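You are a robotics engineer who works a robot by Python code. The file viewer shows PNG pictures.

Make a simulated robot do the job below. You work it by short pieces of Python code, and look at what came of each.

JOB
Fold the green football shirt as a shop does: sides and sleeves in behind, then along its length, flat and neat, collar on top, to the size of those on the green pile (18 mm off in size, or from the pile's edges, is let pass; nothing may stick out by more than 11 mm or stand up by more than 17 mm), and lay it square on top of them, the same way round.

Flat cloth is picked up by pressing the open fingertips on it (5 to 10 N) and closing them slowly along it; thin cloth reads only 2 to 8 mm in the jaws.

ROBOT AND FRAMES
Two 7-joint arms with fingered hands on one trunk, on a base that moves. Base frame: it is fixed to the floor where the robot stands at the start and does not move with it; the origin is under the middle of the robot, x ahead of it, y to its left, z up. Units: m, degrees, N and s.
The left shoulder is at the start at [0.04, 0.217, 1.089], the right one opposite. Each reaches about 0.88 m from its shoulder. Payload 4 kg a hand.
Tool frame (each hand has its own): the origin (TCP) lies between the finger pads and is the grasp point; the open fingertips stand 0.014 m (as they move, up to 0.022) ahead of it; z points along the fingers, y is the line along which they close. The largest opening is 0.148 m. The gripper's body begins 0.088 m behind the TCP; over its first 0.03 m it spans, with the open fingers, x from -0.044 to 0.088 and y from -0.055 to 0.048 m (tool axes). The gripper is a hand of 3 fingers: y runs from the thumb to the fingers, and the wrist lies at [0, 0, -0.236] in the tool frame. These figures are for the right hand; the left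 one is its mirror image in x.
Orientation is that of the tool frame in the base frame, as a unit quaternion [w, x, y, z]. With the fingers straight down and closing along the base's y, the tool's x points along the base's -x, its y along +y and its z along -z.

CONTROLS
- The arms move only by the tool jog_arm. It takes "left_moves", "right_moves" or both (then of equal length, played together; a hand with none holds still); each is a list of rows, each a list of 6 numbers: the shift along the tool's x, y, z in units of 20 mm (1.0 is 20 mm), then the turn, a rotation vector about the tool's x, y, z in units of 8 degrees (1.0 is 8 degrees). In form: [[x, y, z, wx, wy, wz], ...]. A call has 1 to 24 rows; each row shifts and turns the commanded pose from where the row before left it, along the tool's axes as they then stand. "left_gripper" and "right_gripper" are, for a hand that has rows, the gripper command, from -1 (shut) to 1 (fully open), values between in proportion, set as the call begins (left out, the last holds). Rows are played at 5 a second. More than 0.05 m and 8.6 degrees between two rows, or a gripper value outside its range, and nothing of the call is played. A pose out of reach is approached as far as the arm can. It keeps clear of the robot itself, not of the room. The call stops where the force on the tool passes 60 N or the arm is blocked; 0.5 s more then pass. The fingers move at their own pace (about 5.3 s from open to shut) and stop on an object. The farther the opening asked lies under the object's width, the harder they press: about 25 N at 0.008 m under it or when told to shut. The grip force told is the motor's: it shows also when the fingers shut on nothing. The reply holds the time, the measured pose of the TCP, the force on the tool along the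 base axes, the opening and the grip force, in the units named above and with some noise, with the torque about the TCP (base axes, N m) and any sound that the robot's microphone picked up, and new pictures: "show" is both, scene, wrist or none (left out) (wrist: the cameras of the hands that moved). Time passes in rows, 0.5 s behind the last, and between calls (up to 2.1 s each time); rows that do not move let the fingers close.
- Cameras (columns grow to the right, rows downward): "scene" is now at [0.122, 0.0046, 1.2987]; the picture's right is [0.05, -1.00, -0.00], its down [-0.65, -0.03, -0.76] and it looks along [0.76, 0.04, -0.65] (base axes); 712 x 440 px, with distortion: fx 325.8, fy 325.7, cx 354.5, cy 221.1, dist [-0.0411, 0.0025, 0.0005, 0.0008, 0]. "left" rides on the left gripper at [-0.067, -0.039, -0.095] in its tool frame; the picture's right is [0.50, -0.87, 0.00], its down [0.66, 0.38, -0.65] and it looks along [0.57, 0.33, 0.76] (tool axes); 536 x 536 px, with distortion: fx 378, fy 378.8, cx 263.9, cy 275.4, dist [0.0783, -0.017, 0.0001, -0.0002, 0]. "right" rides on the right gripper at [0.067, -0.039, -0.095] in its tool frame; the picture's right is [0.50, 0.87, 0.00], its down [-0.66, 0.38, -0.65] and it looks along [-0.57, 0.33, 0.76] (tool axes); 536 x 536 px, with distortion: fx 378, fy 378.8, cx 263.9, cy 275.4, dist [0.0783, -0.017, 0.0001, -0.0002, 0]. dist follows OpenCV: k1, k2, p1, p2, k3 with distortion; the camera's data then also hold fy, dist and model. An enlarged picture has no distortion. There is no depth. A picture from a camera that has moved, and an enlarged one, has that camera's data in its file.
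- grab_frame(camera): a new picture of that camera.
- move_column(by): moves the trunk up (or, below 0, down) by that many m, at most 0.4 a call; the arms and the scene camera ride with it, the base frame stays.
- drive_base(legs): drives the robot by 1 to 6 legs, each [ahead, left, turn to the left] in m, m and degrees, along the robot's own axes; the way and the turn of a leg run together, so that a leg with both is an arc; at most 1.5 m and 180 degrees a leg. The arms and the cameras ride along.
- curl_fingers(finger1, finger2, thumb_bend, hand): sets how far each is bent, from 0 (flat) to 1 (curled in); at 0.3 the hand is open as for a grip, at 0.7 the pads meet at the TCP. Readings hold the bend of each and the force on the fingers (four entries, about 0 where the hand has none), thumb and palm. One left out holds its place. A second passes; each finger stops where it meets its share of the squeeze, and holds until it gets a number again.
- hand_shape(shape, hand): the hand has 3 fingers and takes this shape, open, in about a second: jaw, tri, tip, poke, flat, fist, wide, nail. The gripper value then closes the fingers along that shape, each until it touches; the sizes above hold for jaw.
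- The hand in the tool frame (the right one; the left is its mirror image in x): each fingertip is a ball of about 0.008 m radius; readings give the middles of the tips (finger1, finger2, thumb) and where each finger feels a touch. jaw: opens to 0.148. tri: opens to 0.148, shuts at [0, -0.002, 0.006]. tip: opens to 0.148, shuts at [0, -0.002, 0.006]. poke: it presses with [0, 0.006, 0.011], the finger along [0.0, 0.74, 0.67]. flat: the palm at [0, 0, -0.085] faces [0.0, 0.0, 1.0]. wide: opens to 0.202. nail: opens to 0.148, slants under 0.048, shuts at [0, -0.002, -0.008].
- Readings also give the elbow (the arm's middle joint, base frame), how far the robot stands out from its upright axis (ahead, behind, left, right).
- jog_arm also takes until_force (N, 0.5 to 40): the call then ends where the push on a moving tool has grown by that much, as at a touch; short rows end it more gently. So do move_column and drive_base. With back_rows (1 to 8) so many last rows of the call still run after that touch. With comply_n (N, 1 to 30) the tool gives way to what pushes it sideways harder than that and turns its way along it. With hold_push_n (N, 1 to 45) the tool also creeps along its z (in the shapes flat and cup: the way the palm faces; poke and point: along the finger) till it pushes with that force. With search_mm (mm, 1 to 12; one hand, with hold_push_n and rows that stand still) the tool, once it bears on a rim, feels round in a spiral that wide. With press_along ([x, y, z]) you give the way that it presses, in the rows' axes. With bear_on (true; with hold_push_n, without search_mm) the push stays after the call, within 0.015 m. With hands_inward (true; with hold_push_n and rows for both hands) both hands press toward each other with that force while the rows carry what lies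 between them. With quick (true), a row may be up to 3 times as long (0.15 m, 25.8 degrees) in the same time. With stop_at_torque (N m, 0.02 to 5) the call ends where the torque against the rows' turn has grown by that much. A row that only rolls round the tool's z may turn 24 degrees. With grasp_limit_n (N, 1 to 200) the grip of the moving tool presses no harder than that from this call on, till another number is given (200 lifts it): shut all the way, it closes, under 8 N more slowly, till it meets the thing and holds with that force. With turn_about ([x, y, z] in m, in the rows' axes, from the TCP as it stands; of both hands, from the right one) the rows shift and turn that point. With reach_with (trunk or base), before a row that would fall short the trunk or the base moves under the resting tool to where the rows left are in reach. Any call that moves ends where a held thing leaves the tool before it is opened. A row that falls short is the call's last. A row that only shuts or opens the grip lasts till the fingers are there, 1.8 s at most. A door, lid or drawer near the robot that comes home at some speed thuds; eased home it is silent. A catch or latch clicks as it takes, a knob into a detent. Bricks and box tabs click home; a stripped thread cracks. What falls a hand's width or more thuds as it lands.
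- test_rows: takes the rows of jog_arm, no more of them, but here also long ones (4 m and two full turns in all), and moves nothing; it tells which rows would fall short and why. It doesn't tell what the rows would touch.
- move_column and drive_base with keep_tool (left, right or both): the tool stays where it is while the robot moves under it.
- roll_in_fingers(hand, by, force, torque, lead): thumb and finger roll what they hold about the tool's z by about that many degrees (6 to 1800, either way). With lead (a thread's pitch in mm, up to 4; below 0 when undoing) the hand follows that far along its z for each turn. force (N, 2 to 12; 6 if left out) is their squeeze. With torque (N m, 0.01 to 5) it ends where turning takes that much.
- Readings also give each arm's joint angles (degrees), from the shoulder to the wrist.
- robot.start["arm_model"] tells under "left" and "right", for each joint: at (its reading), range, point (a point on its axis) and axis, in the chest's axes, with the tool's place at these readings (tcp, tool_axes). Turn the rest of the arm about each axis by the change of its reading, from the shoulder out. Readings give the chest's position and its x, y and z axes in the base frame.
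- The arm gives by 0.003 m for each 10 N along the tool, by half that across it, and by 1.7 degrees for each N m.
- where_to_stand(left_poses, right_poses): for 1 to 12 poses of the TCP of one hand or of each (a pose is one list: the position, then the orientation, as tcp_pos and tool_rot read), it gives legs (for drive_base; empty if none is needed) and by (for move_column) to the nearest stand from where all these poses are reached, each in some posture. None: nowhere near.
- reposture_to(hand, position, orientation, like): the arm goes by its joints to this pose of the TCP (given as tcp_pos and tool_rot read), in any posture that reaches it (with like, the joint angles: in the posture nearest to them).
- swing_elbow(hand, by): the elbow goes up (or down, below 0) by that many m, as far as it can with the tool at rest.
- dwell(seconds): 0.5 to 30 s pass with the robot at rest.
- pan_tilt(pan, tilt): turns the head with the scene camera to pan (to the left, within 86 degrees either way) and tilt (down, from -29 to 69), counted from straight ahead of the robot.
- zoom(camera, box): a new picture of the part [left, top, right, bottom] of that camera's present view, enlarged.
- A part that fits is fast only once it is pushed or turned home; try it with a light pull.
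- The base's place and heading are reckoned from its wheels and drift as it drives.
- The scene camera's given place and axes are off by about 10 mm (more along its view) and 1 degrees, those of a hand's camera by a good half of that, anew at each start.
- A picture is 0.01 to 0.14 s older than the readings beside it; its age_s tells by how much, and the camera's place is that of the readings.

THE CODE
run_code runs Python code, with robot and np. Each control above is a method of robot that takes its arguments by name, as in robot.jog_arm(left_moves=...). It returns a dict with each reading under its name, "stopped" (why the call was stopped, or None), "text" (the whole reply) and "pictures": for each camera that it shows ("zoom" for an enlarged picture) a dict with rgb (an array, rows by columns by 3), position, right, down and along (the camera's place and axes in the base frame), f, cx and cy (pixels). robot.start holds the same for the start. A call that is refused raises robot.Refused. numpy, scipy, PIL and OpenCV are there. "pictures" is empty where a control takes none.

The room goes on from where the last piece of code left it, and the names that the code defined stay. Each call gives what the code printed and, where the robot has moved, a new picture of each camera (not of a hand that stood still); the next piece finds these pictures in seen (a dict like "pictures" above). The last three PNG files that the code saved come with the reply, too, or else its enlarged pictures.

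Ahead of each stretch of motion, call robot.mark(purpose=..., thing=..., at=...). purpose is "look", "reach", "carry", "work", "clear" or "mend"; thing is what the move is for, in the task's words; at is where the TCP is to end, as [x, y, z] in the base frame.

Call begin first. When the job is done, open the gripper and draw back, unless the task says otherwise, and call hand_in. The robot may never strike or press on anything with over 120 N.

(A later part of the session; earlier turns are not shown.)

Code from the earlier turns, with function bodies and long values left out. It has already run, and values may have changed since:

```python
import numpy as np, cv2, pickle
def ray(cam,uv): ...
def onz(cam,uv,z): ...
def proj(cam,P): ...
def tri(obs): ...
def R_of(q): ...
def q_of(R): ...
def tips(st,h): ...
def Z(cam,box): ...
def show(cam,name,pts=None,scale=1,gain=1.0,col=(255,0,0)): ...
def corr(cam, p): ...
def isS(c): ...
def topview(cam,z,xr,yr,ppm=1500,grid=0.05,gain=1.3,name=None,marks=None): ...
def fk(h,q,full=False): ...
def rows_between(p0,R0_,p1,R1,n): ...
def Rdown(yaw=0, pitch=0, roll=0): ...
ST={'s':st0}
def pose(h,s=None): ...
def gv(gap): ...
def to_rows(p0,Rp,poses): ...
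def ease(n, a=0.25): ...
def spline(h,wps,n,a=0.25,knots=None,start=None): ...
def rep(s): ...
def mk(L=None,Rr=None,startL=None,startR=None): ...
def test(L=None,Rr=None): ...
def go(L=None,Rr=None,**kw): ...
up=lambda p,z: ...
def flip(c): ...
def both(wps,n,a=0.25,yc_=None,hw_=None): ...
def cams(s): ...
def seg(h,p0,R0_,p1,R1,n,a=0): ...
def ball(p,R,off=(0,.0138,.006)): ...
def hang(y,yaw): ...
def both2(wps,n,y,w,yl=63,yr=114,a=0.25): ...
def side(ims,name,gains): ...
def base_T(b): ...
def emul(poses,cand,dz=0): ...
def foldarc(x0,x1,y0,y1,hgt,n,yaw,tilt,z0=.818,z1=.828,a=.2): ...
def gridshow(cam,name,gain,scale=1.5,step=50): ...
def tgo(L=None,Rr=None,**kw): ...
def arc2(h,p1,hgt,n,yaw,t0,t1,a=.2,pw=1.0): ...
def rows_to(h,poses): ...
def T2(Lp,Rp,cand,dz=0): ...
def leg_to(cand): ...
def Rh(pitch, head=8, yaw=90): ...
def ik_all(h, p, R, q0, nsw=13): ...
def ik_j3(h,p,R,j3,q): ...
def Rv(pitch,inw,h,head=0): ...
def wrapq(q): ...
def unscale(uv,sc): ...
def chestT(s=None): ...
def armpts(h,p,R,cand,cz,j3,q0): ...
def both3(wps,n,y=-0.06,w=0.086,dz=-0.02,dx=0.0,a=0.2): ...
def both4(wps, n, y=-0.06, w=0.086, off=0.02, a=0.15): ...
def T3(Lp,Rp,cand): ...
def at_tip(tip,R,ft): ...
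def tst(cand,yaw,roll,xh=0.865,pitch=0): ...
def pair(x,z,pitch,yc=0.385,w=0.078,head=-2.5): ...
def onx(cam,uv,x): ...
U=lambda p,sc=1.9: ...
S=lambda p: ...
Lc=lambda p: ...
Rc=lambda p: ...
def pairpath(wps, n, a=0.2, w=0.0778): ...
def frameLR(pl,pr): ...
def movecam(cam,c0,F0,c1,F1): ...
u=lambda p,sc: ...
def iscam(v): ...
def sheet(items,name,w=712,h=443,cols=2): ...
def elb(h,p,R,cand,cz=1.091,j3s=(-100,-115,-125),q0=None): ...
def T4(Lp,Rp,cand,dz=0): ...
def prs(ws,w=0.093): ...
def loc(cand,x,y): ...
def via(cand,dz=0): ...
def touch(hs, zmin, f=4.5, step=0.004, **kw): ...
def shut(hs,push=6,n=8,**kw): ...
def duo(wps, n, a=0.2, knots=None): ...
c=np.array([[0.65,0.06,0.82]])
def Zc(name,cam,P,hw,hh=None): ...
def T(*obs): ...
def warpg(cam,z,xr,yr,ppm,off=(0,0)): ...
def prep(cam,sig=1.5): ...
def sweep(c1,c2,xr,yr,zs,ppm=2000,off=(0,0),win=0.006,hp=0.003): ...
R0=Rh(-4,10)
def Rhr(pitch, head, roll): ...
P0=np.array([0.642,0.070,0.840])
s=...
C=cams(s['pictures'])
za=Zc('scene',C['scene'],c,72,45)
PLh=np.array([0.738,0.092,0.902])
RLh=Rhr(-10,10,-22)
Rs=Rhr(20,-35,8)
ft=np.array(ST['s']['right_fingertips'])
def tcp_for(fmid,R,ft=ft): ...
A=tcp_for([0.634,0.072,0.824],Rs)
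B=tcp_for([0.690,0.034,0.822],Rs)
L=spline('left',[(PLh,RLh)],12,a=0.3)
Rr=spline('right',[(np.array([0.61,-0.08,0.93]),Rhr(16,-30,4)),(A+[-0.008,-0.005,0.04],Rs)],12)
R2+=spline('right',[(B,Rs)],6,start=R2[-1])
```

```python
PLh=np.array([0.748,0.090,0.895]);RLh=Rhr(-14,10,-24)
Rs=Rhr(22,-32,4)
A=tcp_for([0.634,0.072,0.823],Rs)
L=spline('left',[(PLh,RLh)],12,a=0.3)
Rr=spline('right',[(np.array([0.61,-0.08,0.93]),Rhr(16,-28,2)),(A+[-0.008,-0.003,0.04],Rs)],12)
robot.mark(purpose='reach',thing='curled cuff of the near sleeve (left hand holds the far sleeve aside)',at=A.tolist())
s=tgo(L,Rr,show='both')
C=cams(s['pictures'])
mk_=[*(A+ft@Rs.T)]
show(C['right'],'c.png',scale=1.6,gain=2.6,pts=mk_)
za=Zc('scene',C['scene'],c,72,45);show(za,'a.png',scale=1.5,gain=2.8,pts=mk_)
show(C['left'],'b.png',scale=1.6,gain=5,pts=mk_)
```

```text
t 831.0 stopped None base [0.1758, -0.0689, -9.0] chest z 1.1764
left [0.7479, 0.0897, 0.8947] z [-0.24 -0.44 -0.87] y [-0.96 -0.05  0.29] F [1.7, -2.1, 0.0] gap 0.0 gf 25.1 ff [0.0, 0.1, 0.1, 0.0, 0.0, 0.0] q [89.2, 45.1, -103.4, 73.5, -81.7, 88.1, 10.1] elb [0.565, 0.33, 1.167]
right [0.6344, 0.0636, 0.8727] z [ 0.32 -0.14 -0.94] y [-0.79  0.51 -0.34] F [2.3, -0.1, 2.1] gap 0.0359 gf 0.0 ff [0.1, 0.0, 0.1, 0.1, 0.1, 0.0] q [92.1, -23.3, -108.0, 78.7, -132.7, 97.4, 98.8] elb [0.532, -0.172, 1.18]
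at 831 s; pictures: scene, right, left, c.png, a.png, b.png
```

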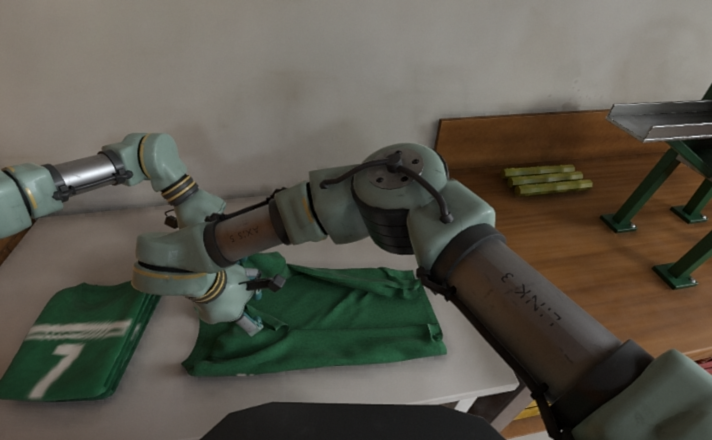

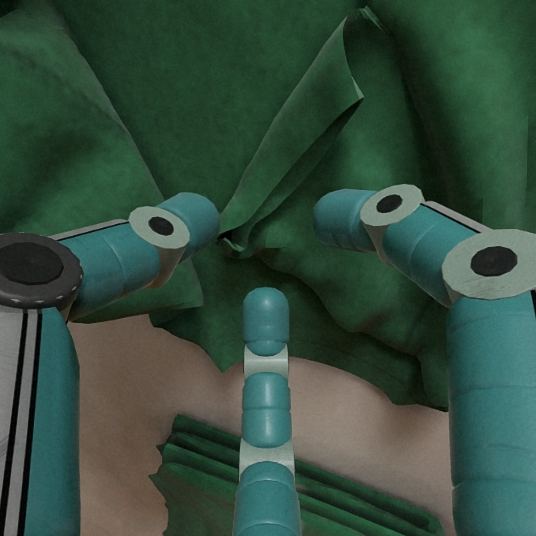

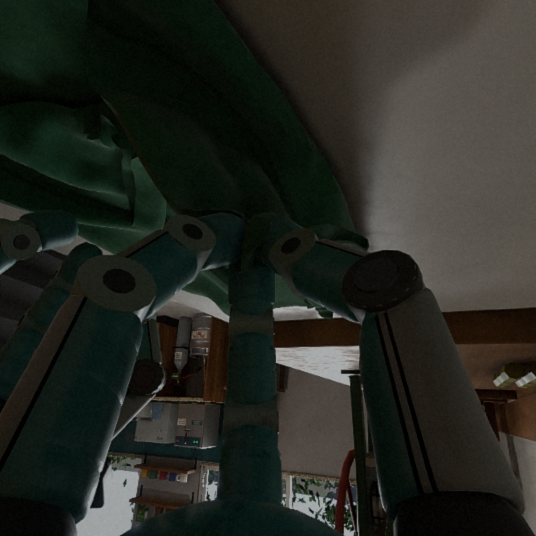

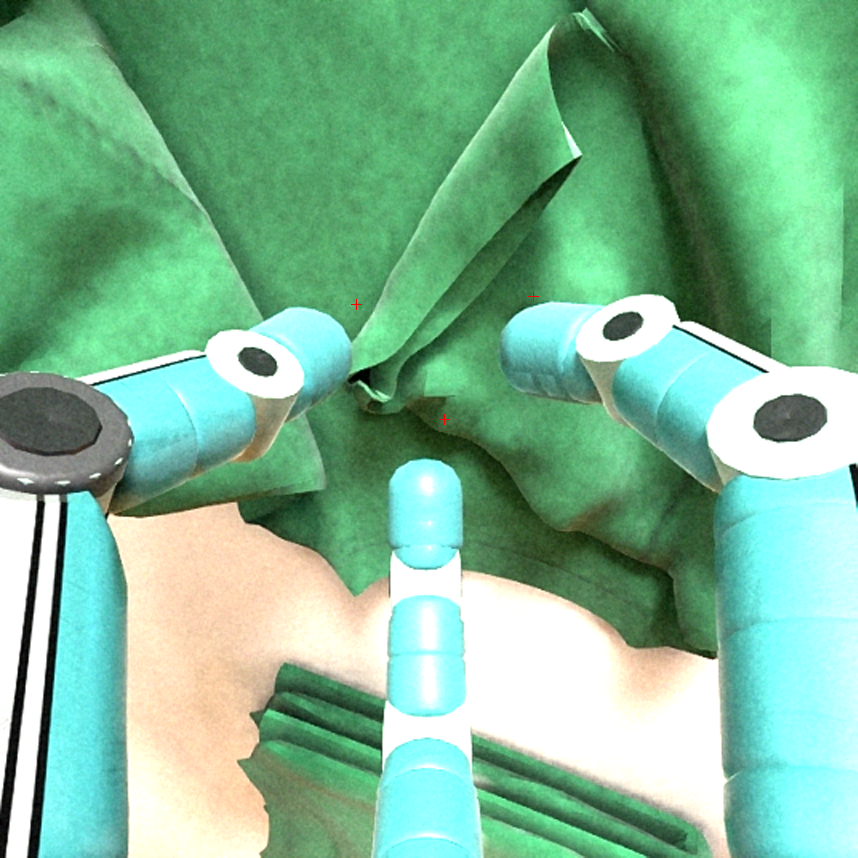

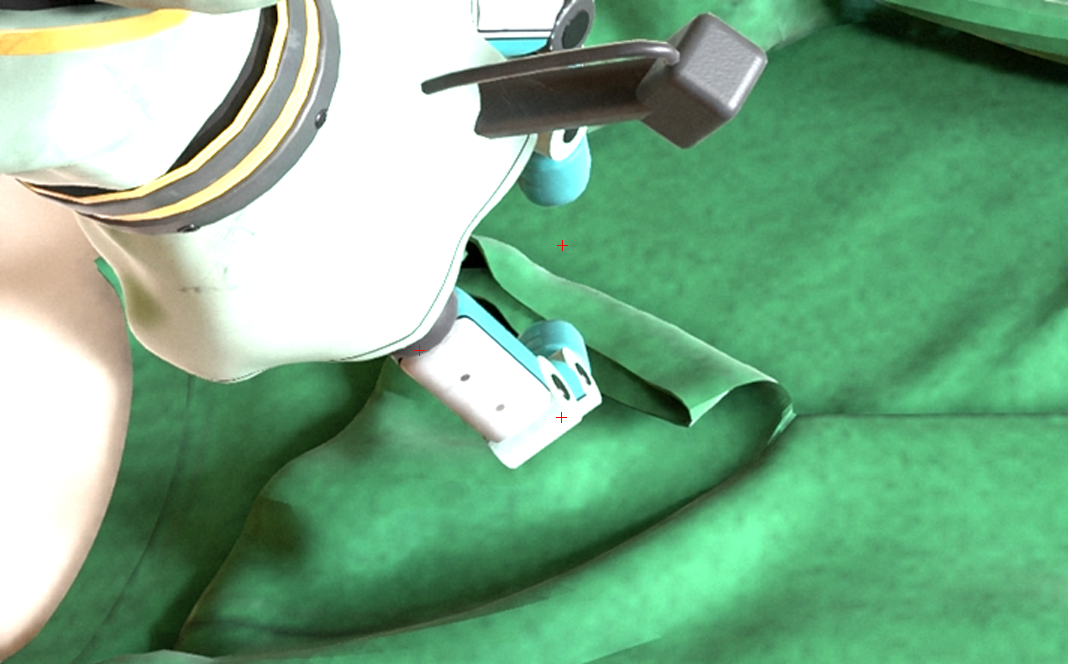

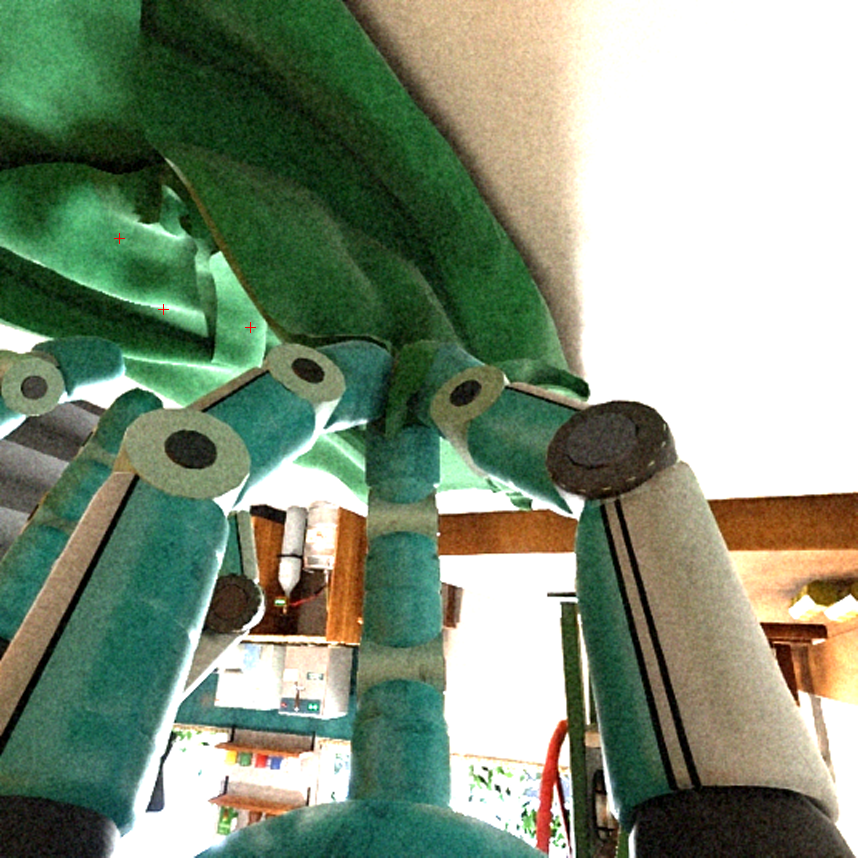

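```python
zb=C['left'];zc_=C['right']
T(('a',(690,424)),('c',(580,155)))
T(('a',(770,381)),('c',(555,25)))
T(('a',(478,237)),('c',(352,375)))
T(('a',(792,413)),('c',(620,52)))
T(('a',(690,424)),('b',(215,362)),('c',(580,155)))
topview(zc_,0.82,(0.56,0.76),(-0.04,0.18),ppm=4000,grid=0.02,gain=2.6,name='c.png',marks=list(A+ft@Rs.T))
```

```text
(('a', (690, 424)), ('c', (580, 155))) [0.6143 0.0196 0.8236] [[-1.8, 0.4], [0.1, -2.3]]
(('a', (770, 381)), ('c', (555, 25))) [ 0.6211 -0.0023  0.8282] [[0.2, 0.1], [0.0, 0.3]]
(('a', (478, 237)), ('c', (352, 375))) [0.6702 0.0754 0.8352] [[1.6, 2.6], [-2.1, 1.6]]
(('a', (792, 413)), ('c', (620, 52))) [ 0.6096 -0.0029  0.829 ] [[-13.6, 4.4], [-1.0, -21.7]]
(('a', (690, 424)), ('b', (215, 362)), ('c', (580, 155))) [0.6145 0.0188 0.8248] [[-0.2, -2.0], [-2.6, -0.9], [-0.7, -4.5]]
at 831 s; pictures: c.png
```

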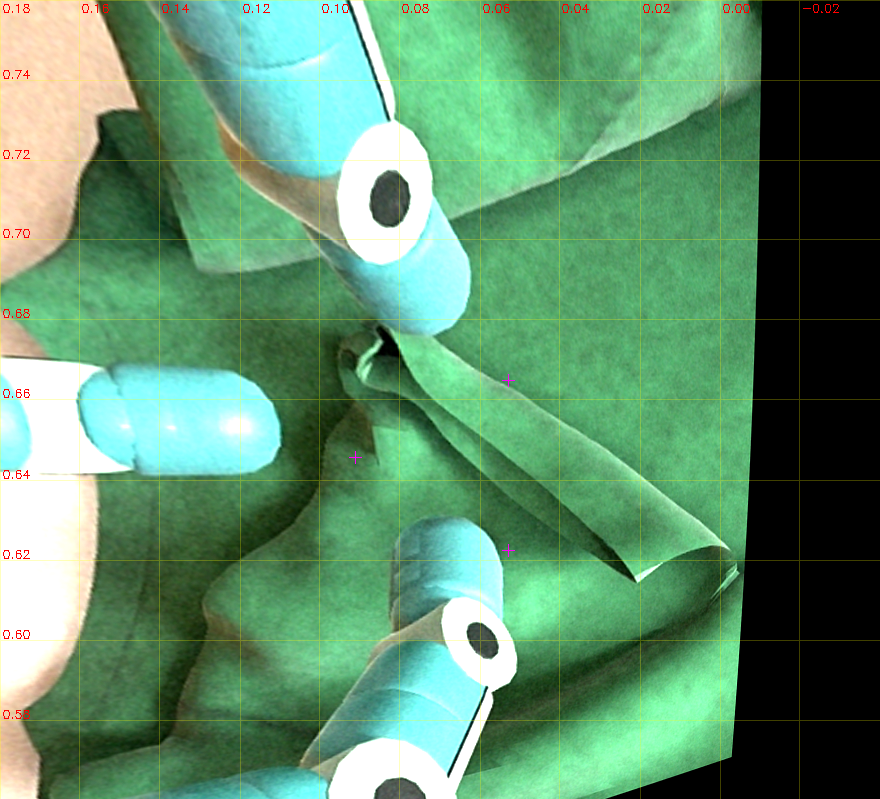

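```python
d=np.array([0.84,-0.54,0])
A=tcp_for([0.631,0.072,0.8215],Rs)
Rr=spline('right',[(A+[-0.003,0.001,0.012],Rs),(A,Rs)],4)
Rr+=spline('right',[(A+0.035*d,Rs),(A+0.062*d+[0,0,-0.002],Rs),(A+0.072*d+[0,-0.003,0.003],Rs)],8,a=0.2,start=Rr[-1])
Rr+=spline('right',[(A+0.068*d+[-0.005,-0.012,0.025],Rs),(np.array([0.655,-0.03,0.90]),Rhr(20,-32,6))],5,start=Rr[-1])
robot.mark(purpose='work',thing='near sleeve cuff: stroke it flat',at=(A+0.07*d).tolist())
s=tgo(None,Rr,show='both')
C=cams(s['pictures'])
show(C['right'],'c.png',scale=1.6,gain=2.6)
za=Zc('scene',C['scene'],c,72,45);show(za,'a.png',scale=1.5,gain=2.8)
```

```text
t 835.1 stopped None base [0.1758, -0.0689, -9.0] chest z 1.1756
left [0.748, 0.0897, 0.8948] z [-0.24 -0.44 -0.87] y [-0.96 -0.05  0.29] F [1.5, -2.1, 0.1] gap 0.0 gf 25.1 ff [0.0, 0.0, 0.0, 0.1, 0.1, 0.0] q [90.1, 45.1, -104.8, 73.5, -80.5, 87.4, 9.9] elb [0.565, 0.33, 1.169]
right [0.6553, -0.0298, 0.9002] z [ 0.29 -0.08 -0.95] y [-0.8   0.53 -0.29] F [2.7, 0.2, 1.4] gap 0.0359 gf 0.0 ff [0.0, 0.0, 0.0, 0.1, 0.1, 0.0] q [92.0, -5.2, -101.3, 94.2, -137.1, 100.4, 94.6] elb [0.551, -0.285, 1.183]
at 835 s; pictures: scene, right, c.png, a.png
```

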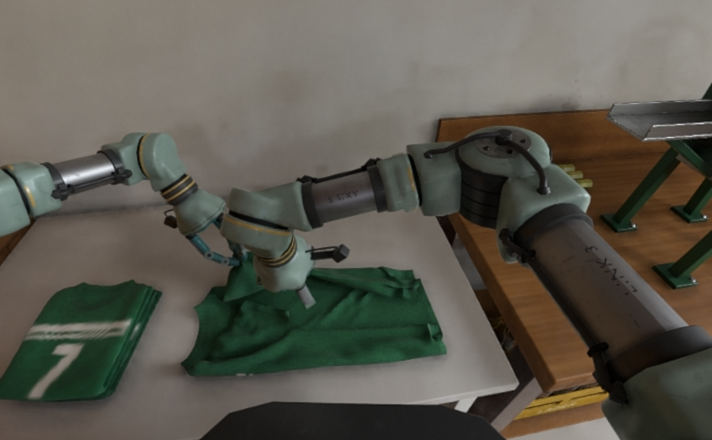

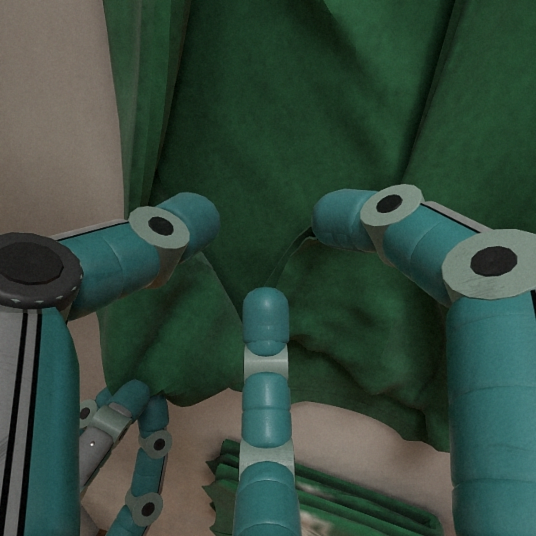

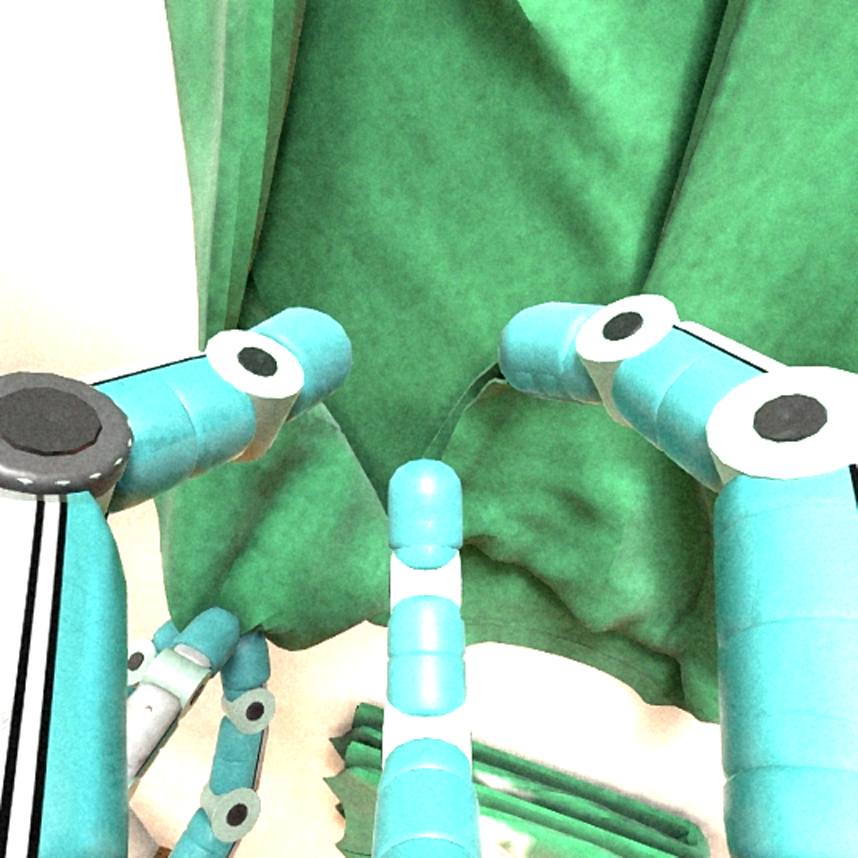

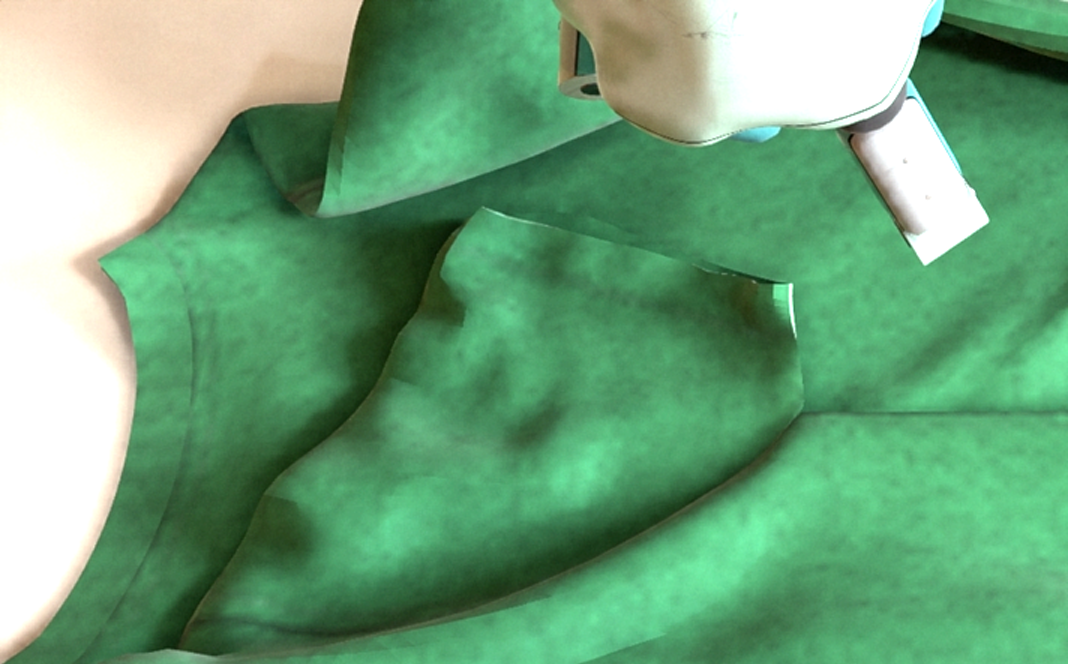

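```python
PE=np.array([0.622,0.063,0.845]);RE=Rh(24,18)
L=spline('left',[(np.array([0.705,0.084,0.902]),Rhr(-3,11,-14)),(np.array([0.655,0.073,0.886]),Rhr(12,14,-4)),(PE,RE)],16,a=0.25)
Rr=spline('right',[(np.array([0.625,-0.14,0.94]),Rhr(14,-32,4)),(np.array([0.60,-0.24,0.95]),Rh(8,-35))],10)
Rr+=[Rr[-1]]*6
robot.mark(purpose='work',thing='far sleeve: lay it in flat',at=PE.tolist())
s=tgo(L,Rr,show='both')
C=cams(s['pictures'])
show(C['left'],'b.png',scale=1.6,gain=5)
za=Zc('scene',C['scene'],[[0.64,-0.03,0.81]],130,81);show(za,'a.png',scale=1.5,gain=2.8)
topview(za,0.812,(0.50,0.78),(-0.32,0.22),ppm=2000,grid=0.02,gain=2.8,name='c.png')
```

```text
t 839.2 stopped None base [0.1758, -0.0689, -9.0] chest z 1.1736
left [0.6219, 0.0624, 0.8453] z [ 0.39  0.13 -0.91] y [-0.87 -0.28 -0.41] F [-0.1, -1.5, 0.3] gap 0.0 gf 25.2 ff [0.0, 0.0, 0.0, 0.0, 0.0, 0.0] q [96.2, 34.1, -124.9, 134.8, -157.9, 97.8, 106.4] elb [0.594, 0.271, 1.191]
right [0.5995, -0.2408, 0.9502] z [ 0.11 -0.08 -0.99] y [-0.81  0.57 -0.14] F [1.2, 0.7, 1.5] gap 0.0359 gf 0.0 ff [0.0, 0.0, 0.0, 0.1, 0.0, 0.0] q [98.8, 28.4, -98.8, 118.2, -125.2, 103.6, 83.3] elb [0.489, -0.487, 1.221]
at 839 s; pictures: scene, right, left, b.png, a.png, c.png
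```

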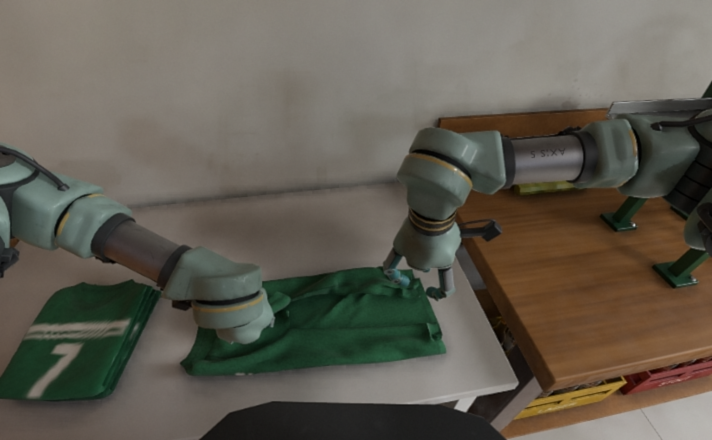

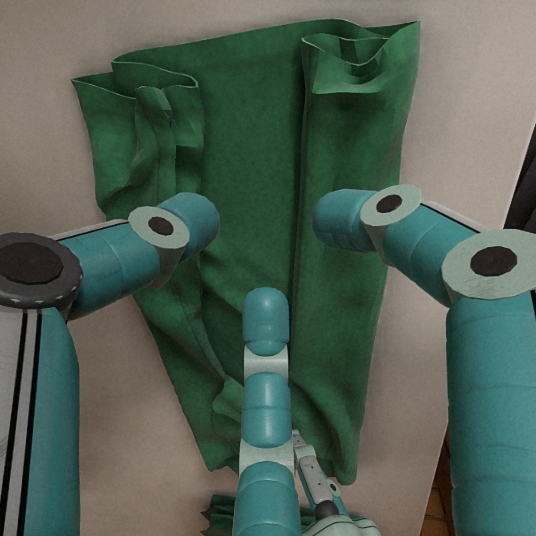

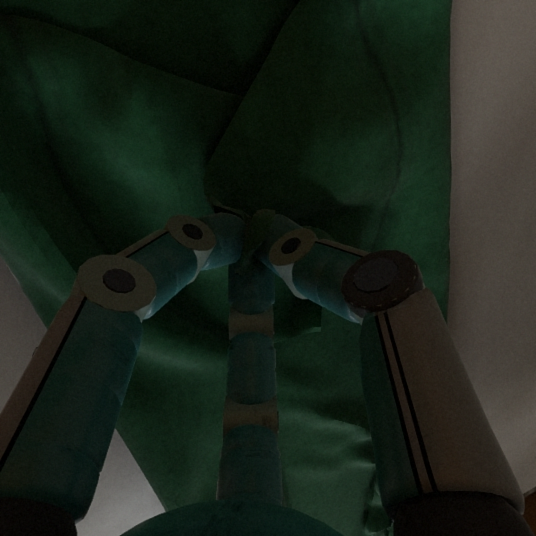

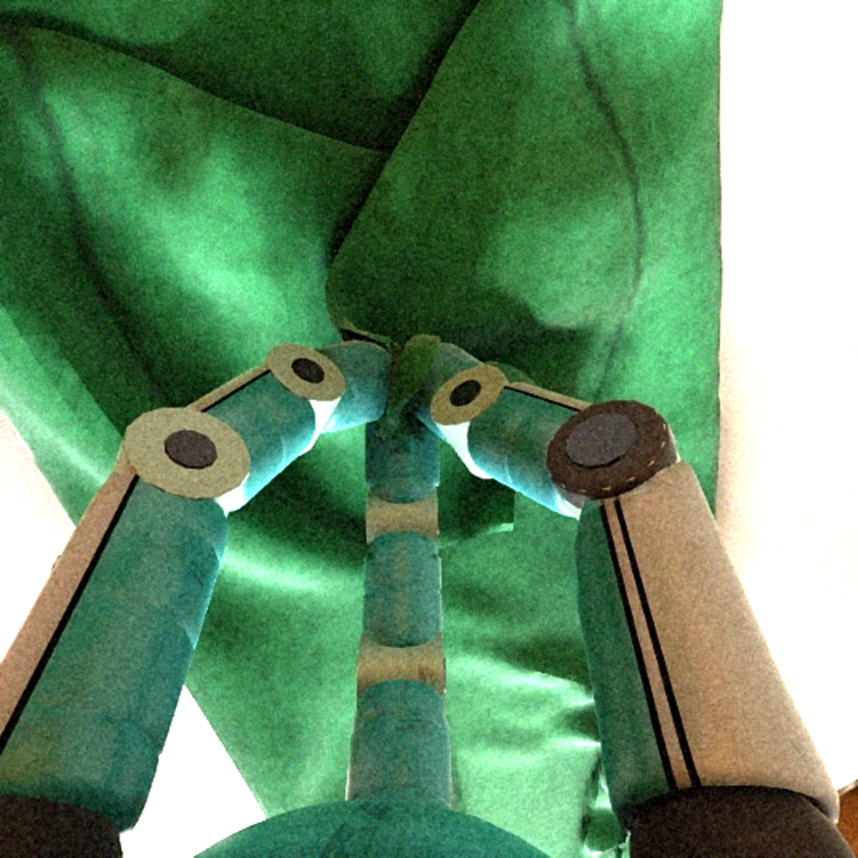

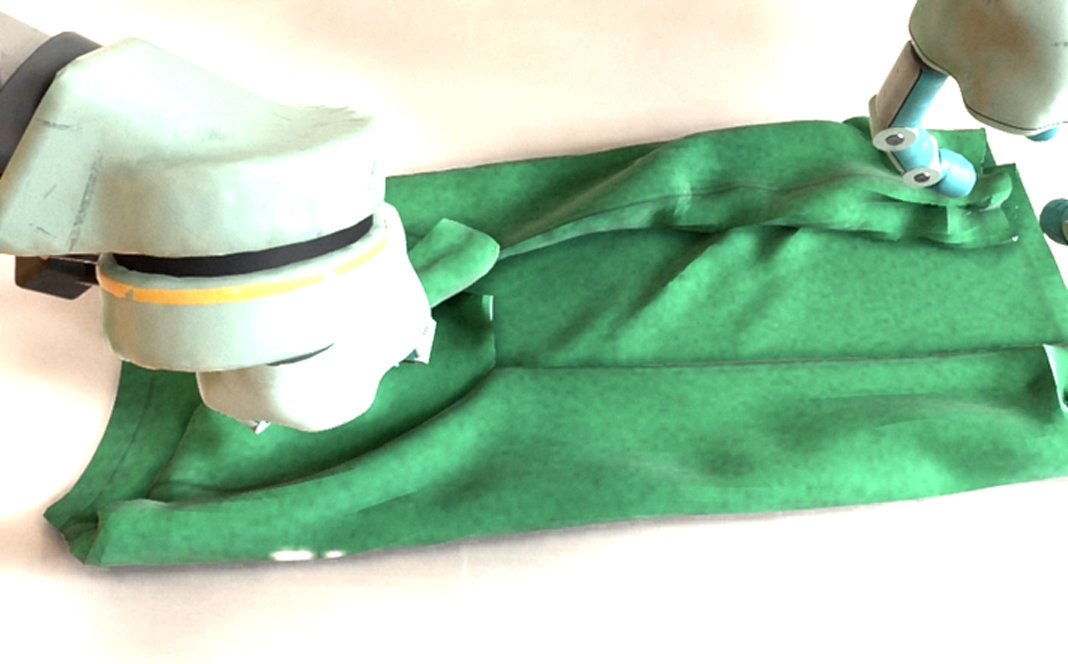

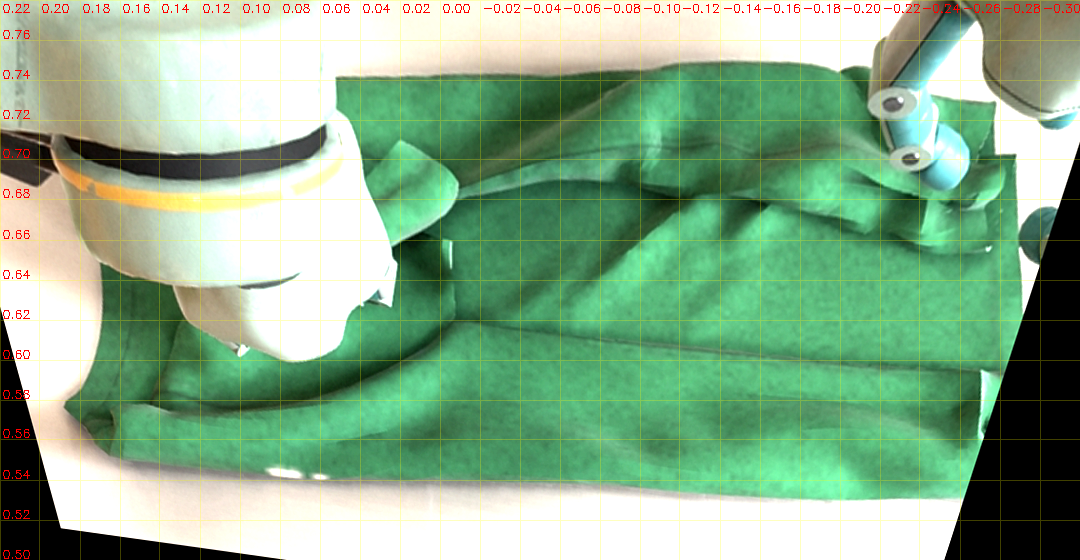

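```python
topview(C['left'],0.815,(0.52,0.78),(-0.12,0.20),ppm=3000,grid=0.02,gain=5,name='a.png')
topview(C['right'],0.815,(0.50,0.78),(-0.32,0.08),ppm=2500,grid=0.02,gain=2.6,name='b.png')
zc_=Zc('right',C['right'],[[0.69,-0.21,0.81]],120);show(zc_,'c.png',scale=1.6,gain=2.6)
```

```text
at 839 s; pictures: a.png, b.png, c.png
```

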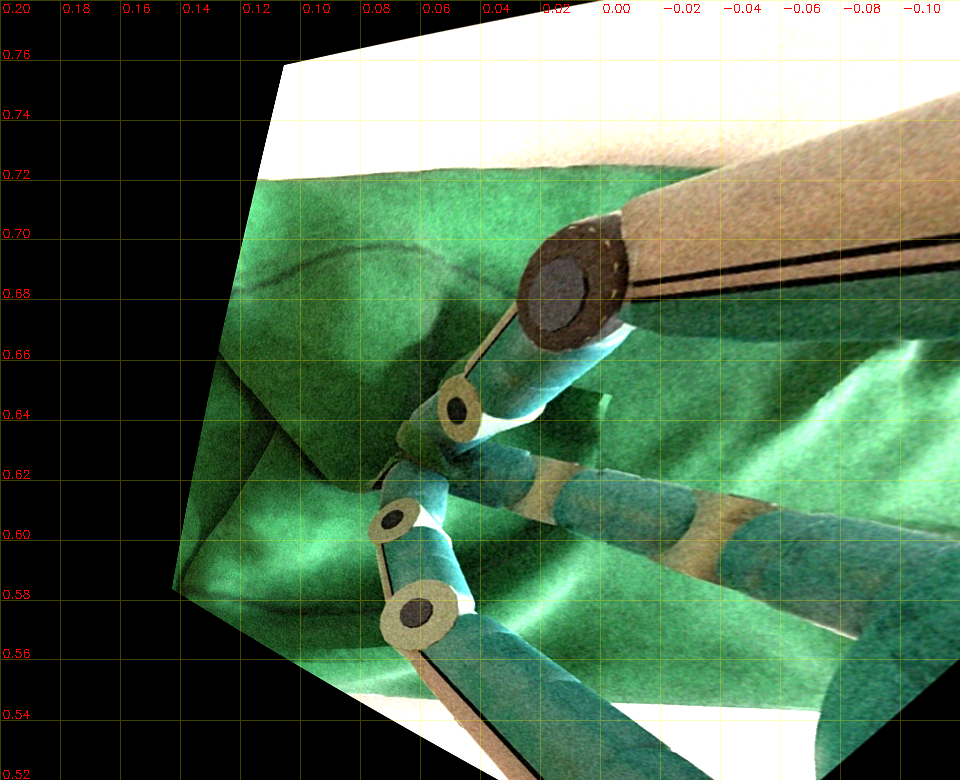

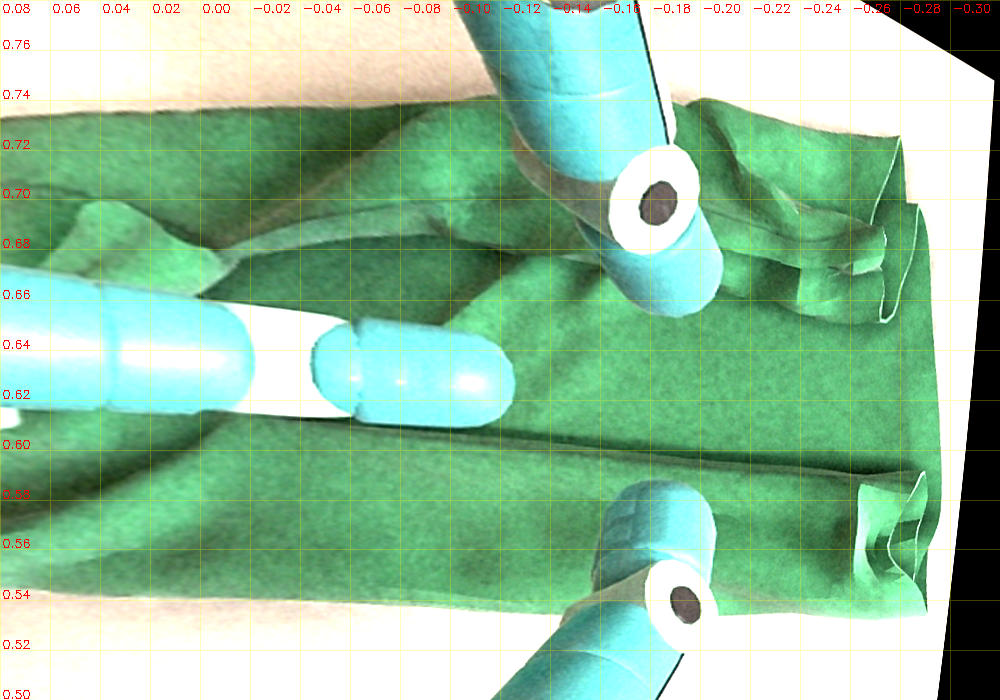

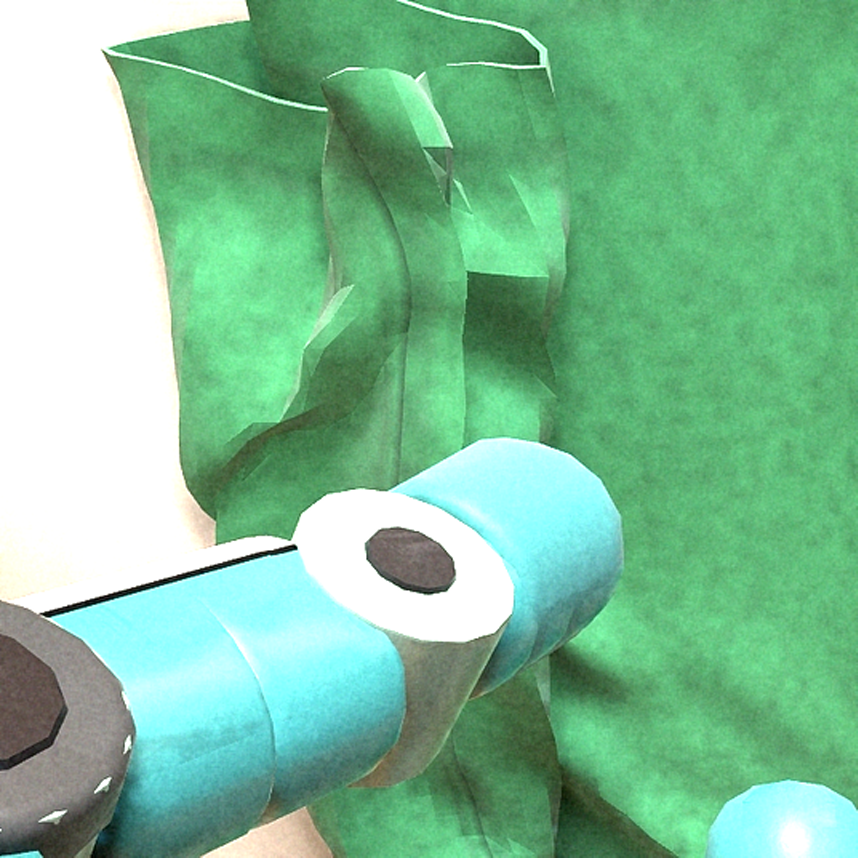

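```python
PE=np.array([0.605,0.052,0.836]);RE=Rh(30,20)
L=spline('left',[(np.array([0.609,0.054,0.842]),Rh(28,19)),(PE,RE)],5)
s=tgo(L,None)
robot.mark(purpose='clear',thing='far sleeve',at=[0.61,0.0,0.93])
s=rep(robot.jog_arm(left_moves=[[0,0,0,0,0,0]]*4,left_gripper=gv(0.036)))
L=spline('left',[(PE+[-0.018,-0.008,0.02],Rh(28,18)),(np.array([0.60,0.02,0.90]),Rh(15,5)),(np.array([0.665,-0.01,0.96]),Rh(0,-15))],10)
s=tgo(L,None,show='both')
C=cams(s['pictures'])
show(C['left'],'b.png',scale=1.6,gain=5)
za=Zc('scene',C['scene'],[[0.64,-0.05,0.81]],140,87);show(za,'a.png',scale=1.5,gain=2.8)
topview(za,0.812,(0.50,0.78),(-0.32,0.22),ppm=2000,grid=0.02,gain=2.8,name='c.png')
```

```text
t 840.8 stopped None base [0.1758, -0.0689, -9.0] chest z 1.1746
left [0.6055, 0.0521, 0.8353] z [ 0.47  0.17 -0.87] y [-0.81 -0.3  -0.5 ] F [-0.1, -1.2, -0.2] gap 0.0 gf 24.9 ff [0.0, 0.0, 0.0, 0.0, 0.0, 0.0] q [98.6, 22.8, -135.1, 137.6, -164.3, 100.2, 123.7] elb [0.612, 0.205, 1.206]
right [0.5995, -0.2408, 0.9497] z [ 0.11 -0.08 -0.99] y [-0.81  0.57 -0.14] F [1.1, 0.5, 1.1] gap 0.0359 gf 0.0 ff [0.1, 0.0, 0.1, 0.0, 0.0, 0.1] q [98.6, 28.3, -98.9, 118.1, -125.3, 103.5, 83.4] elb [0.49, -0.487, 1.221]
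t 842.3 stopped None base [0.1758, -0.0689, -9.0] chest z 1.1746
left [0.6055, 0.0523, 0.8353] z [ 0.47  0.17 -0.87] y [-0.81 -0.3  -0.5 ] F [-0.2, -0.6, -0.3] gap 0.0375 gf 0.1 ff [0.0, 0.0, 0.0, 0.0, 0.0, 0.1] q [98.6, 22.8, -135.1, 137.6, -164.2, 100.2, 123.7] elb [0.612, 0.205, 1.206]
right [0.5996, -0.2408, 0.9499] z [ 0.11 -0.08 -0.99] y [-0.81  0.57 -0.14] F [1.2, 0.5, 1.1] gap 0.0359 gf 0.0 ff [0.0, 0.0, 0.0, 0.1, 0.0, 0.0] q [98.6, 28.4, -98.9, 118.1, -125.3, 103.5, 83.4] elb [0.49, -0.487, 1.221]
t 845.1 stopped None base [0.1758, -0.0689, -9.0] chest z 1.1741
left [0.6644, -0.0107, 0.9606] z [ 0. -0. -1.] y [-0.97  0.26 -0.  ] F [0.1, -1.0, 0.8] gap 0.0375 gf 0.1 ff [0.0, 0.0, 0.1, 0.1, 0.0, 0.1] q [114.0, 28.8, -119.6, 107.9, -97.3, 80.0, 41.8] elb [0.583, 0.241, 1.297]
right [0.5997, -0.2401, 0.9498] z [ 0.11 -0.08 -0.99] y [-0.81  0.57 -0.14] F [1.4, 0.3, 1.1] gap 0.0359 gf 0.0 ff [0.0, 0.1, 0.0, 0.0, 0.1, 0.0] q [98.7, 28.3, -98.9, 118.1, -125.3, 103.5, 83.4] elb [0.49, -0.487, 1.221]
at 845 s; pictures: scene, left, b.png, a.png, c.png
```

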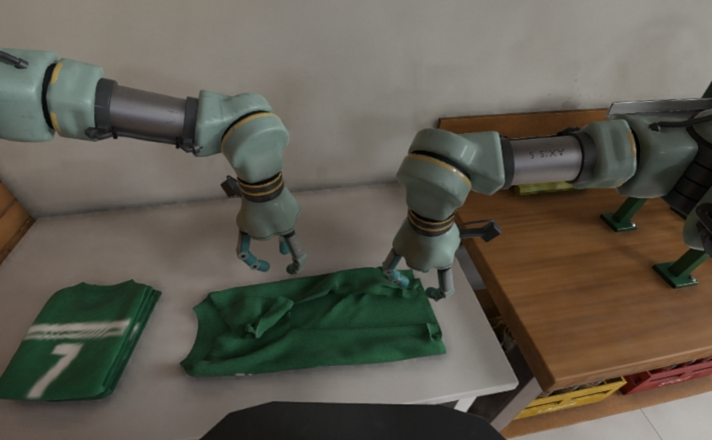

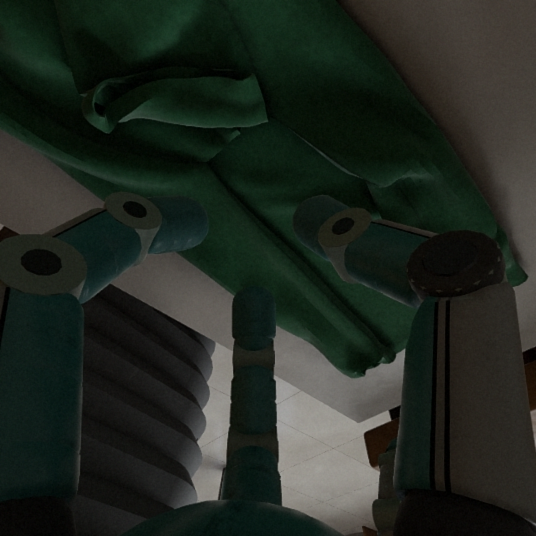

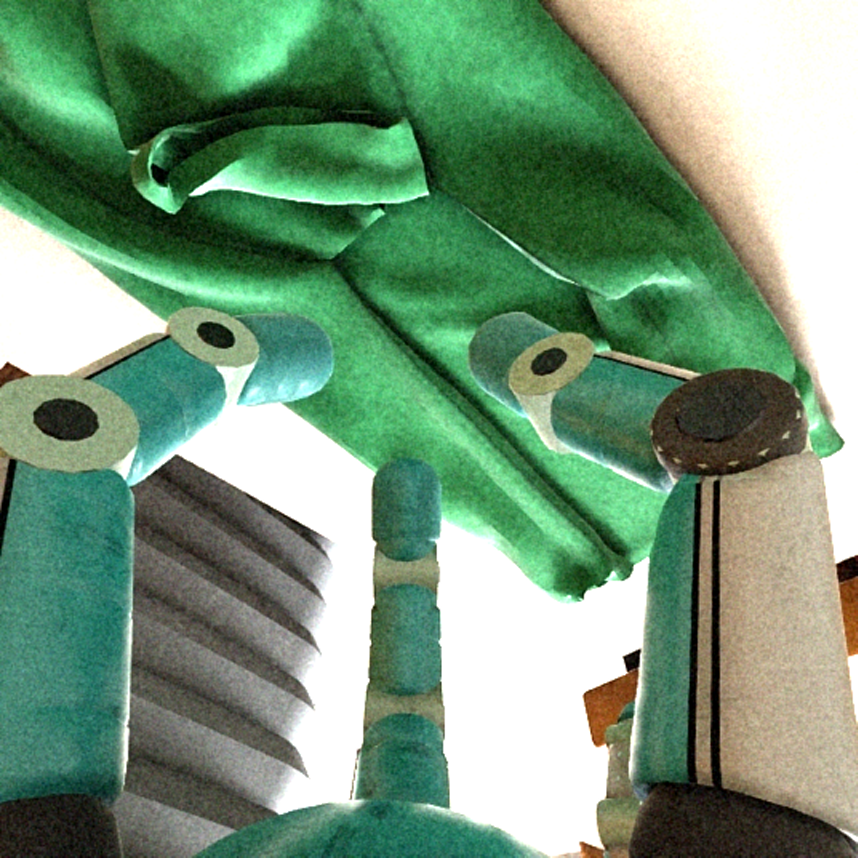

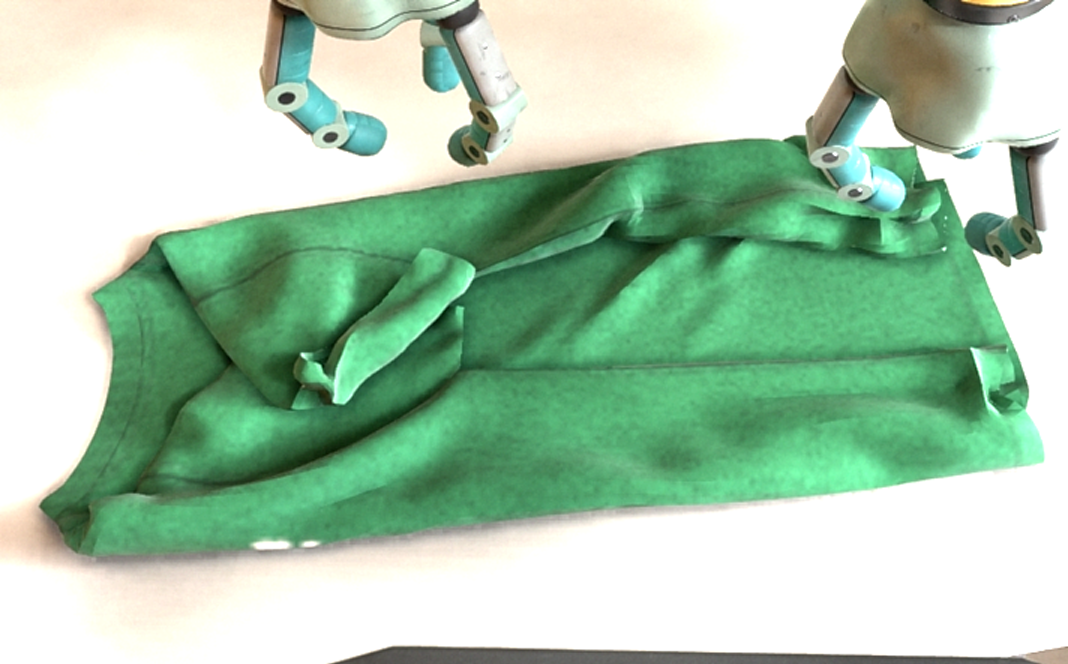

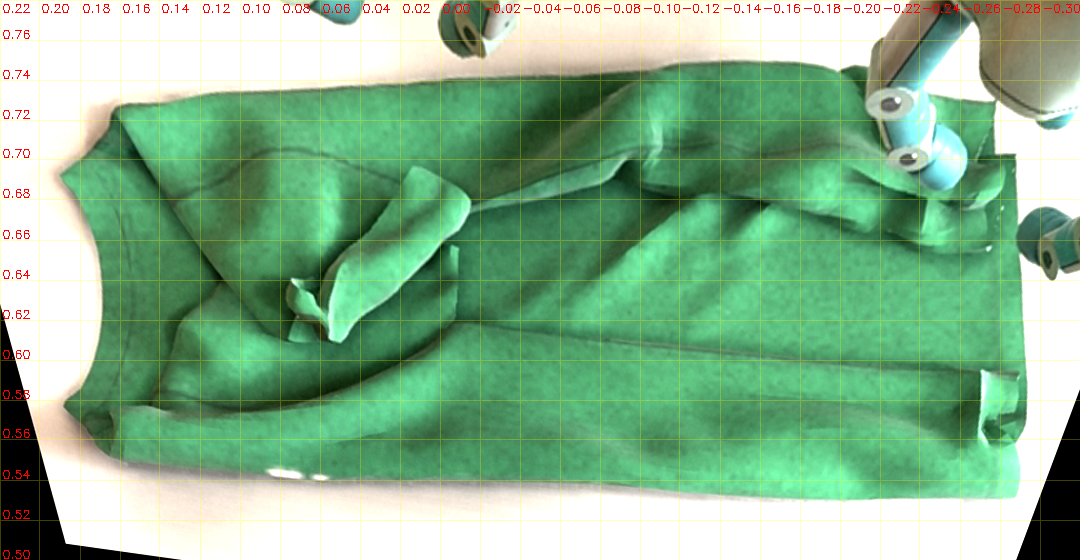

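```python
zb=C['left']
for a_,b_ in [((635,224),(610,297)),((422,249),(408,119)),((474,270),(428,194)),((340,403),(175,212)),((302,353),(160,135)),((292,407),(132,152)),((462,308),(384,210)),((462,370),(332,260)),((632,168),(672,265))]:
    T(('a',a_),('b',b_))
ftL=np.array(ST['s']['left_fingertips']);print(ftL)
for hd in (-141,-125,-110):
    Rk=Rh(20,hd);A=tcp_for([0.672,0.056,0.826],Rk,ftL);d=np.array([-0.78,-0.62,0])
    L=spline('left',[(A+[0,0,0.04],Rk)],19,a=0.1);L+=[(A,Rk)];L+=spline('left',[(A+0.07*d,Rk)],4,start=L[-1])
    print(hd);test(L)
```

```text
(('a', (635, 224)), ('b', (610, 297))) [ 0.6897 -0.1032  0.8179] [[-2.3, 2.5], [4.0, 1.3]]
(('a', (422, 249)), ('b', (408, 119))) [0.6799 0.0101 0.8345] [[-0.6, 0.3], [0.8, 0.4]]
(('a', (474, 270)), ('b', (428, 194))) [ 0.6669 -0.0148  0.827 ] [[-2.8, 1.5], [3.8, 1.8]]
(('a', (340, 403)), ('b', (175, 212))) [0.5979 0.0477 0.8321] [[-1.5, 0.4], [1.8, 0.8]]
(('a', (302, 353)), ('b', (160, 135))) [0.6216 0.0643 0.8424] [[0.7, -0.1], [-1.0, -0.6]]
(('a', (292, 407)), ('b', (132, 152))) [0.6024 0.0702 0.8265] [[1.3, -0.2], [-1.8, -1.0]]
(('a', (462, 308)), ('b', (384, 210))) [ 0.6491 -0.0081  0.8205] [[-2.2, 1.1], [2.8, 1.3]]
(('a', (462, 370)), ('b', (332, 260))) [ 0.6169 -0.0076  0.8146] [[-2.2, 1.0], [2.4, 1.1]]
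(('a', (632, 168)), ('b', (672, 265))) [ 0.7169 -0.1033  0.8307] [[-3.9, 4.7], [8.3, 2.4]]
[[-0.0226  0.0134  0.0058]
 [ 0.0231  0.0128  0.0054]
 [ 0.0004 -0.0263  0.0068]]
-141
every row is in reach
left fingertips at the last pose, as now bent (base frame): [[0.632, -0.005, 0.825], [0.603, 0.031, 0.826], [0.589, -0.01, 0.839]]
-125
every row is in reach
left fingertips at the last pose, as now bent (base frame): [[0.636, 0.0, 0.825], [0.599, 0.027, 0.827], [0.596, -0.017, 0.839]]
-110
every row is in reach
left fingertips at the last pose, as now bent (base frame): [[0.639, 0.006, 0.825], [0.596, 0.022, 0.826], [0.605, -0.021, 0.839]]
at 845 s; pictures: scene
```

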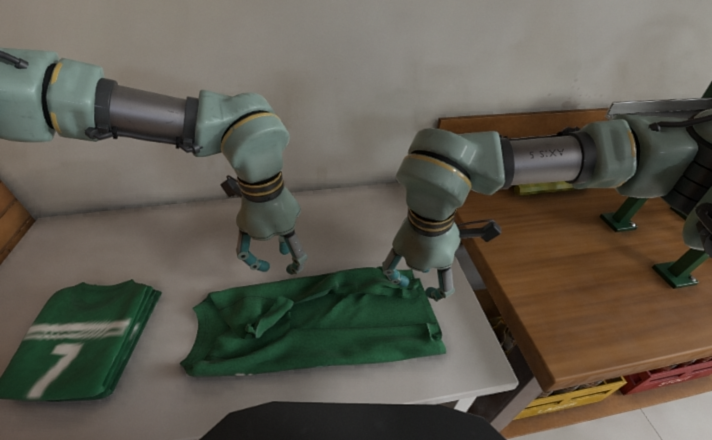

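```python
Rk=Rh(24,-133);A=tcp_for([0.657,0.056,0.8265],Rk,ftL);d=np.array([-0.68,-0.73,0])
print(A,(A+ftL@Rk.T).round(3))
L=spline('left',[(np.array([0.668,0.045,0.93]),Rh(12,-90)),(A+[0.004,0.004,0.035],Rk)],19,a=0.12)
robot.mark(purpose='reach',thing='turned-back cuff of the far sleeve',at=A.tolist())
s=tgo(L,None,left_gripper=gv(0.042),show='both')
C=cams(s['pictures']);ftL=np.array(s['left_fingertips'])
A=tcp_for([0.657,0.056,0.8265],Rk,ftL)
show(C['left'],'b.png',scale=1.6,gain=5,pts=list(A+ftL@Rk.T))
```

```text
[0.6506 0.0487 0.8369] [[0.674 0.041 0.826]
 [0.64  0.071 0.827]
 [0.632 0.029 0.841]]
t 849.3 stopped None base [0.1758, -0.0689, -9.0] chest z 1.1769
left [0.6546, 0.0534, 0.8715] z [-0.28 -0.3  -0.91] y [ 0.62  0.67 -0.41] F [1.8, -1.2, 0.6] gap 0.0432 gf 0.1 ff [0.0, 0.1, 0.1, 0.1, 0.0, 0.1] q [98.6, 44.5, -120.2, 98.1, -80.1, 71.1, -104.3] elb [0.564, 0.329, 1.204]
right [0.5999, -0.2397, 0.9497] z [ 0.11 -0.08 -0.99] y [-0.81  0.57 -0.14] F [1.7, 0.5, 1.2] gap 0.0359 gf 0.0 ff [0.0, 0.1, 0.1, 0.1, 0.0, 0.1] q [98.4, 28.2, -99.0, 118.1, -125.6, 103.3, 83.6] elb [0.49, -0.487, 1.222]
at 849 s; pictures: scene, left, b.png
```

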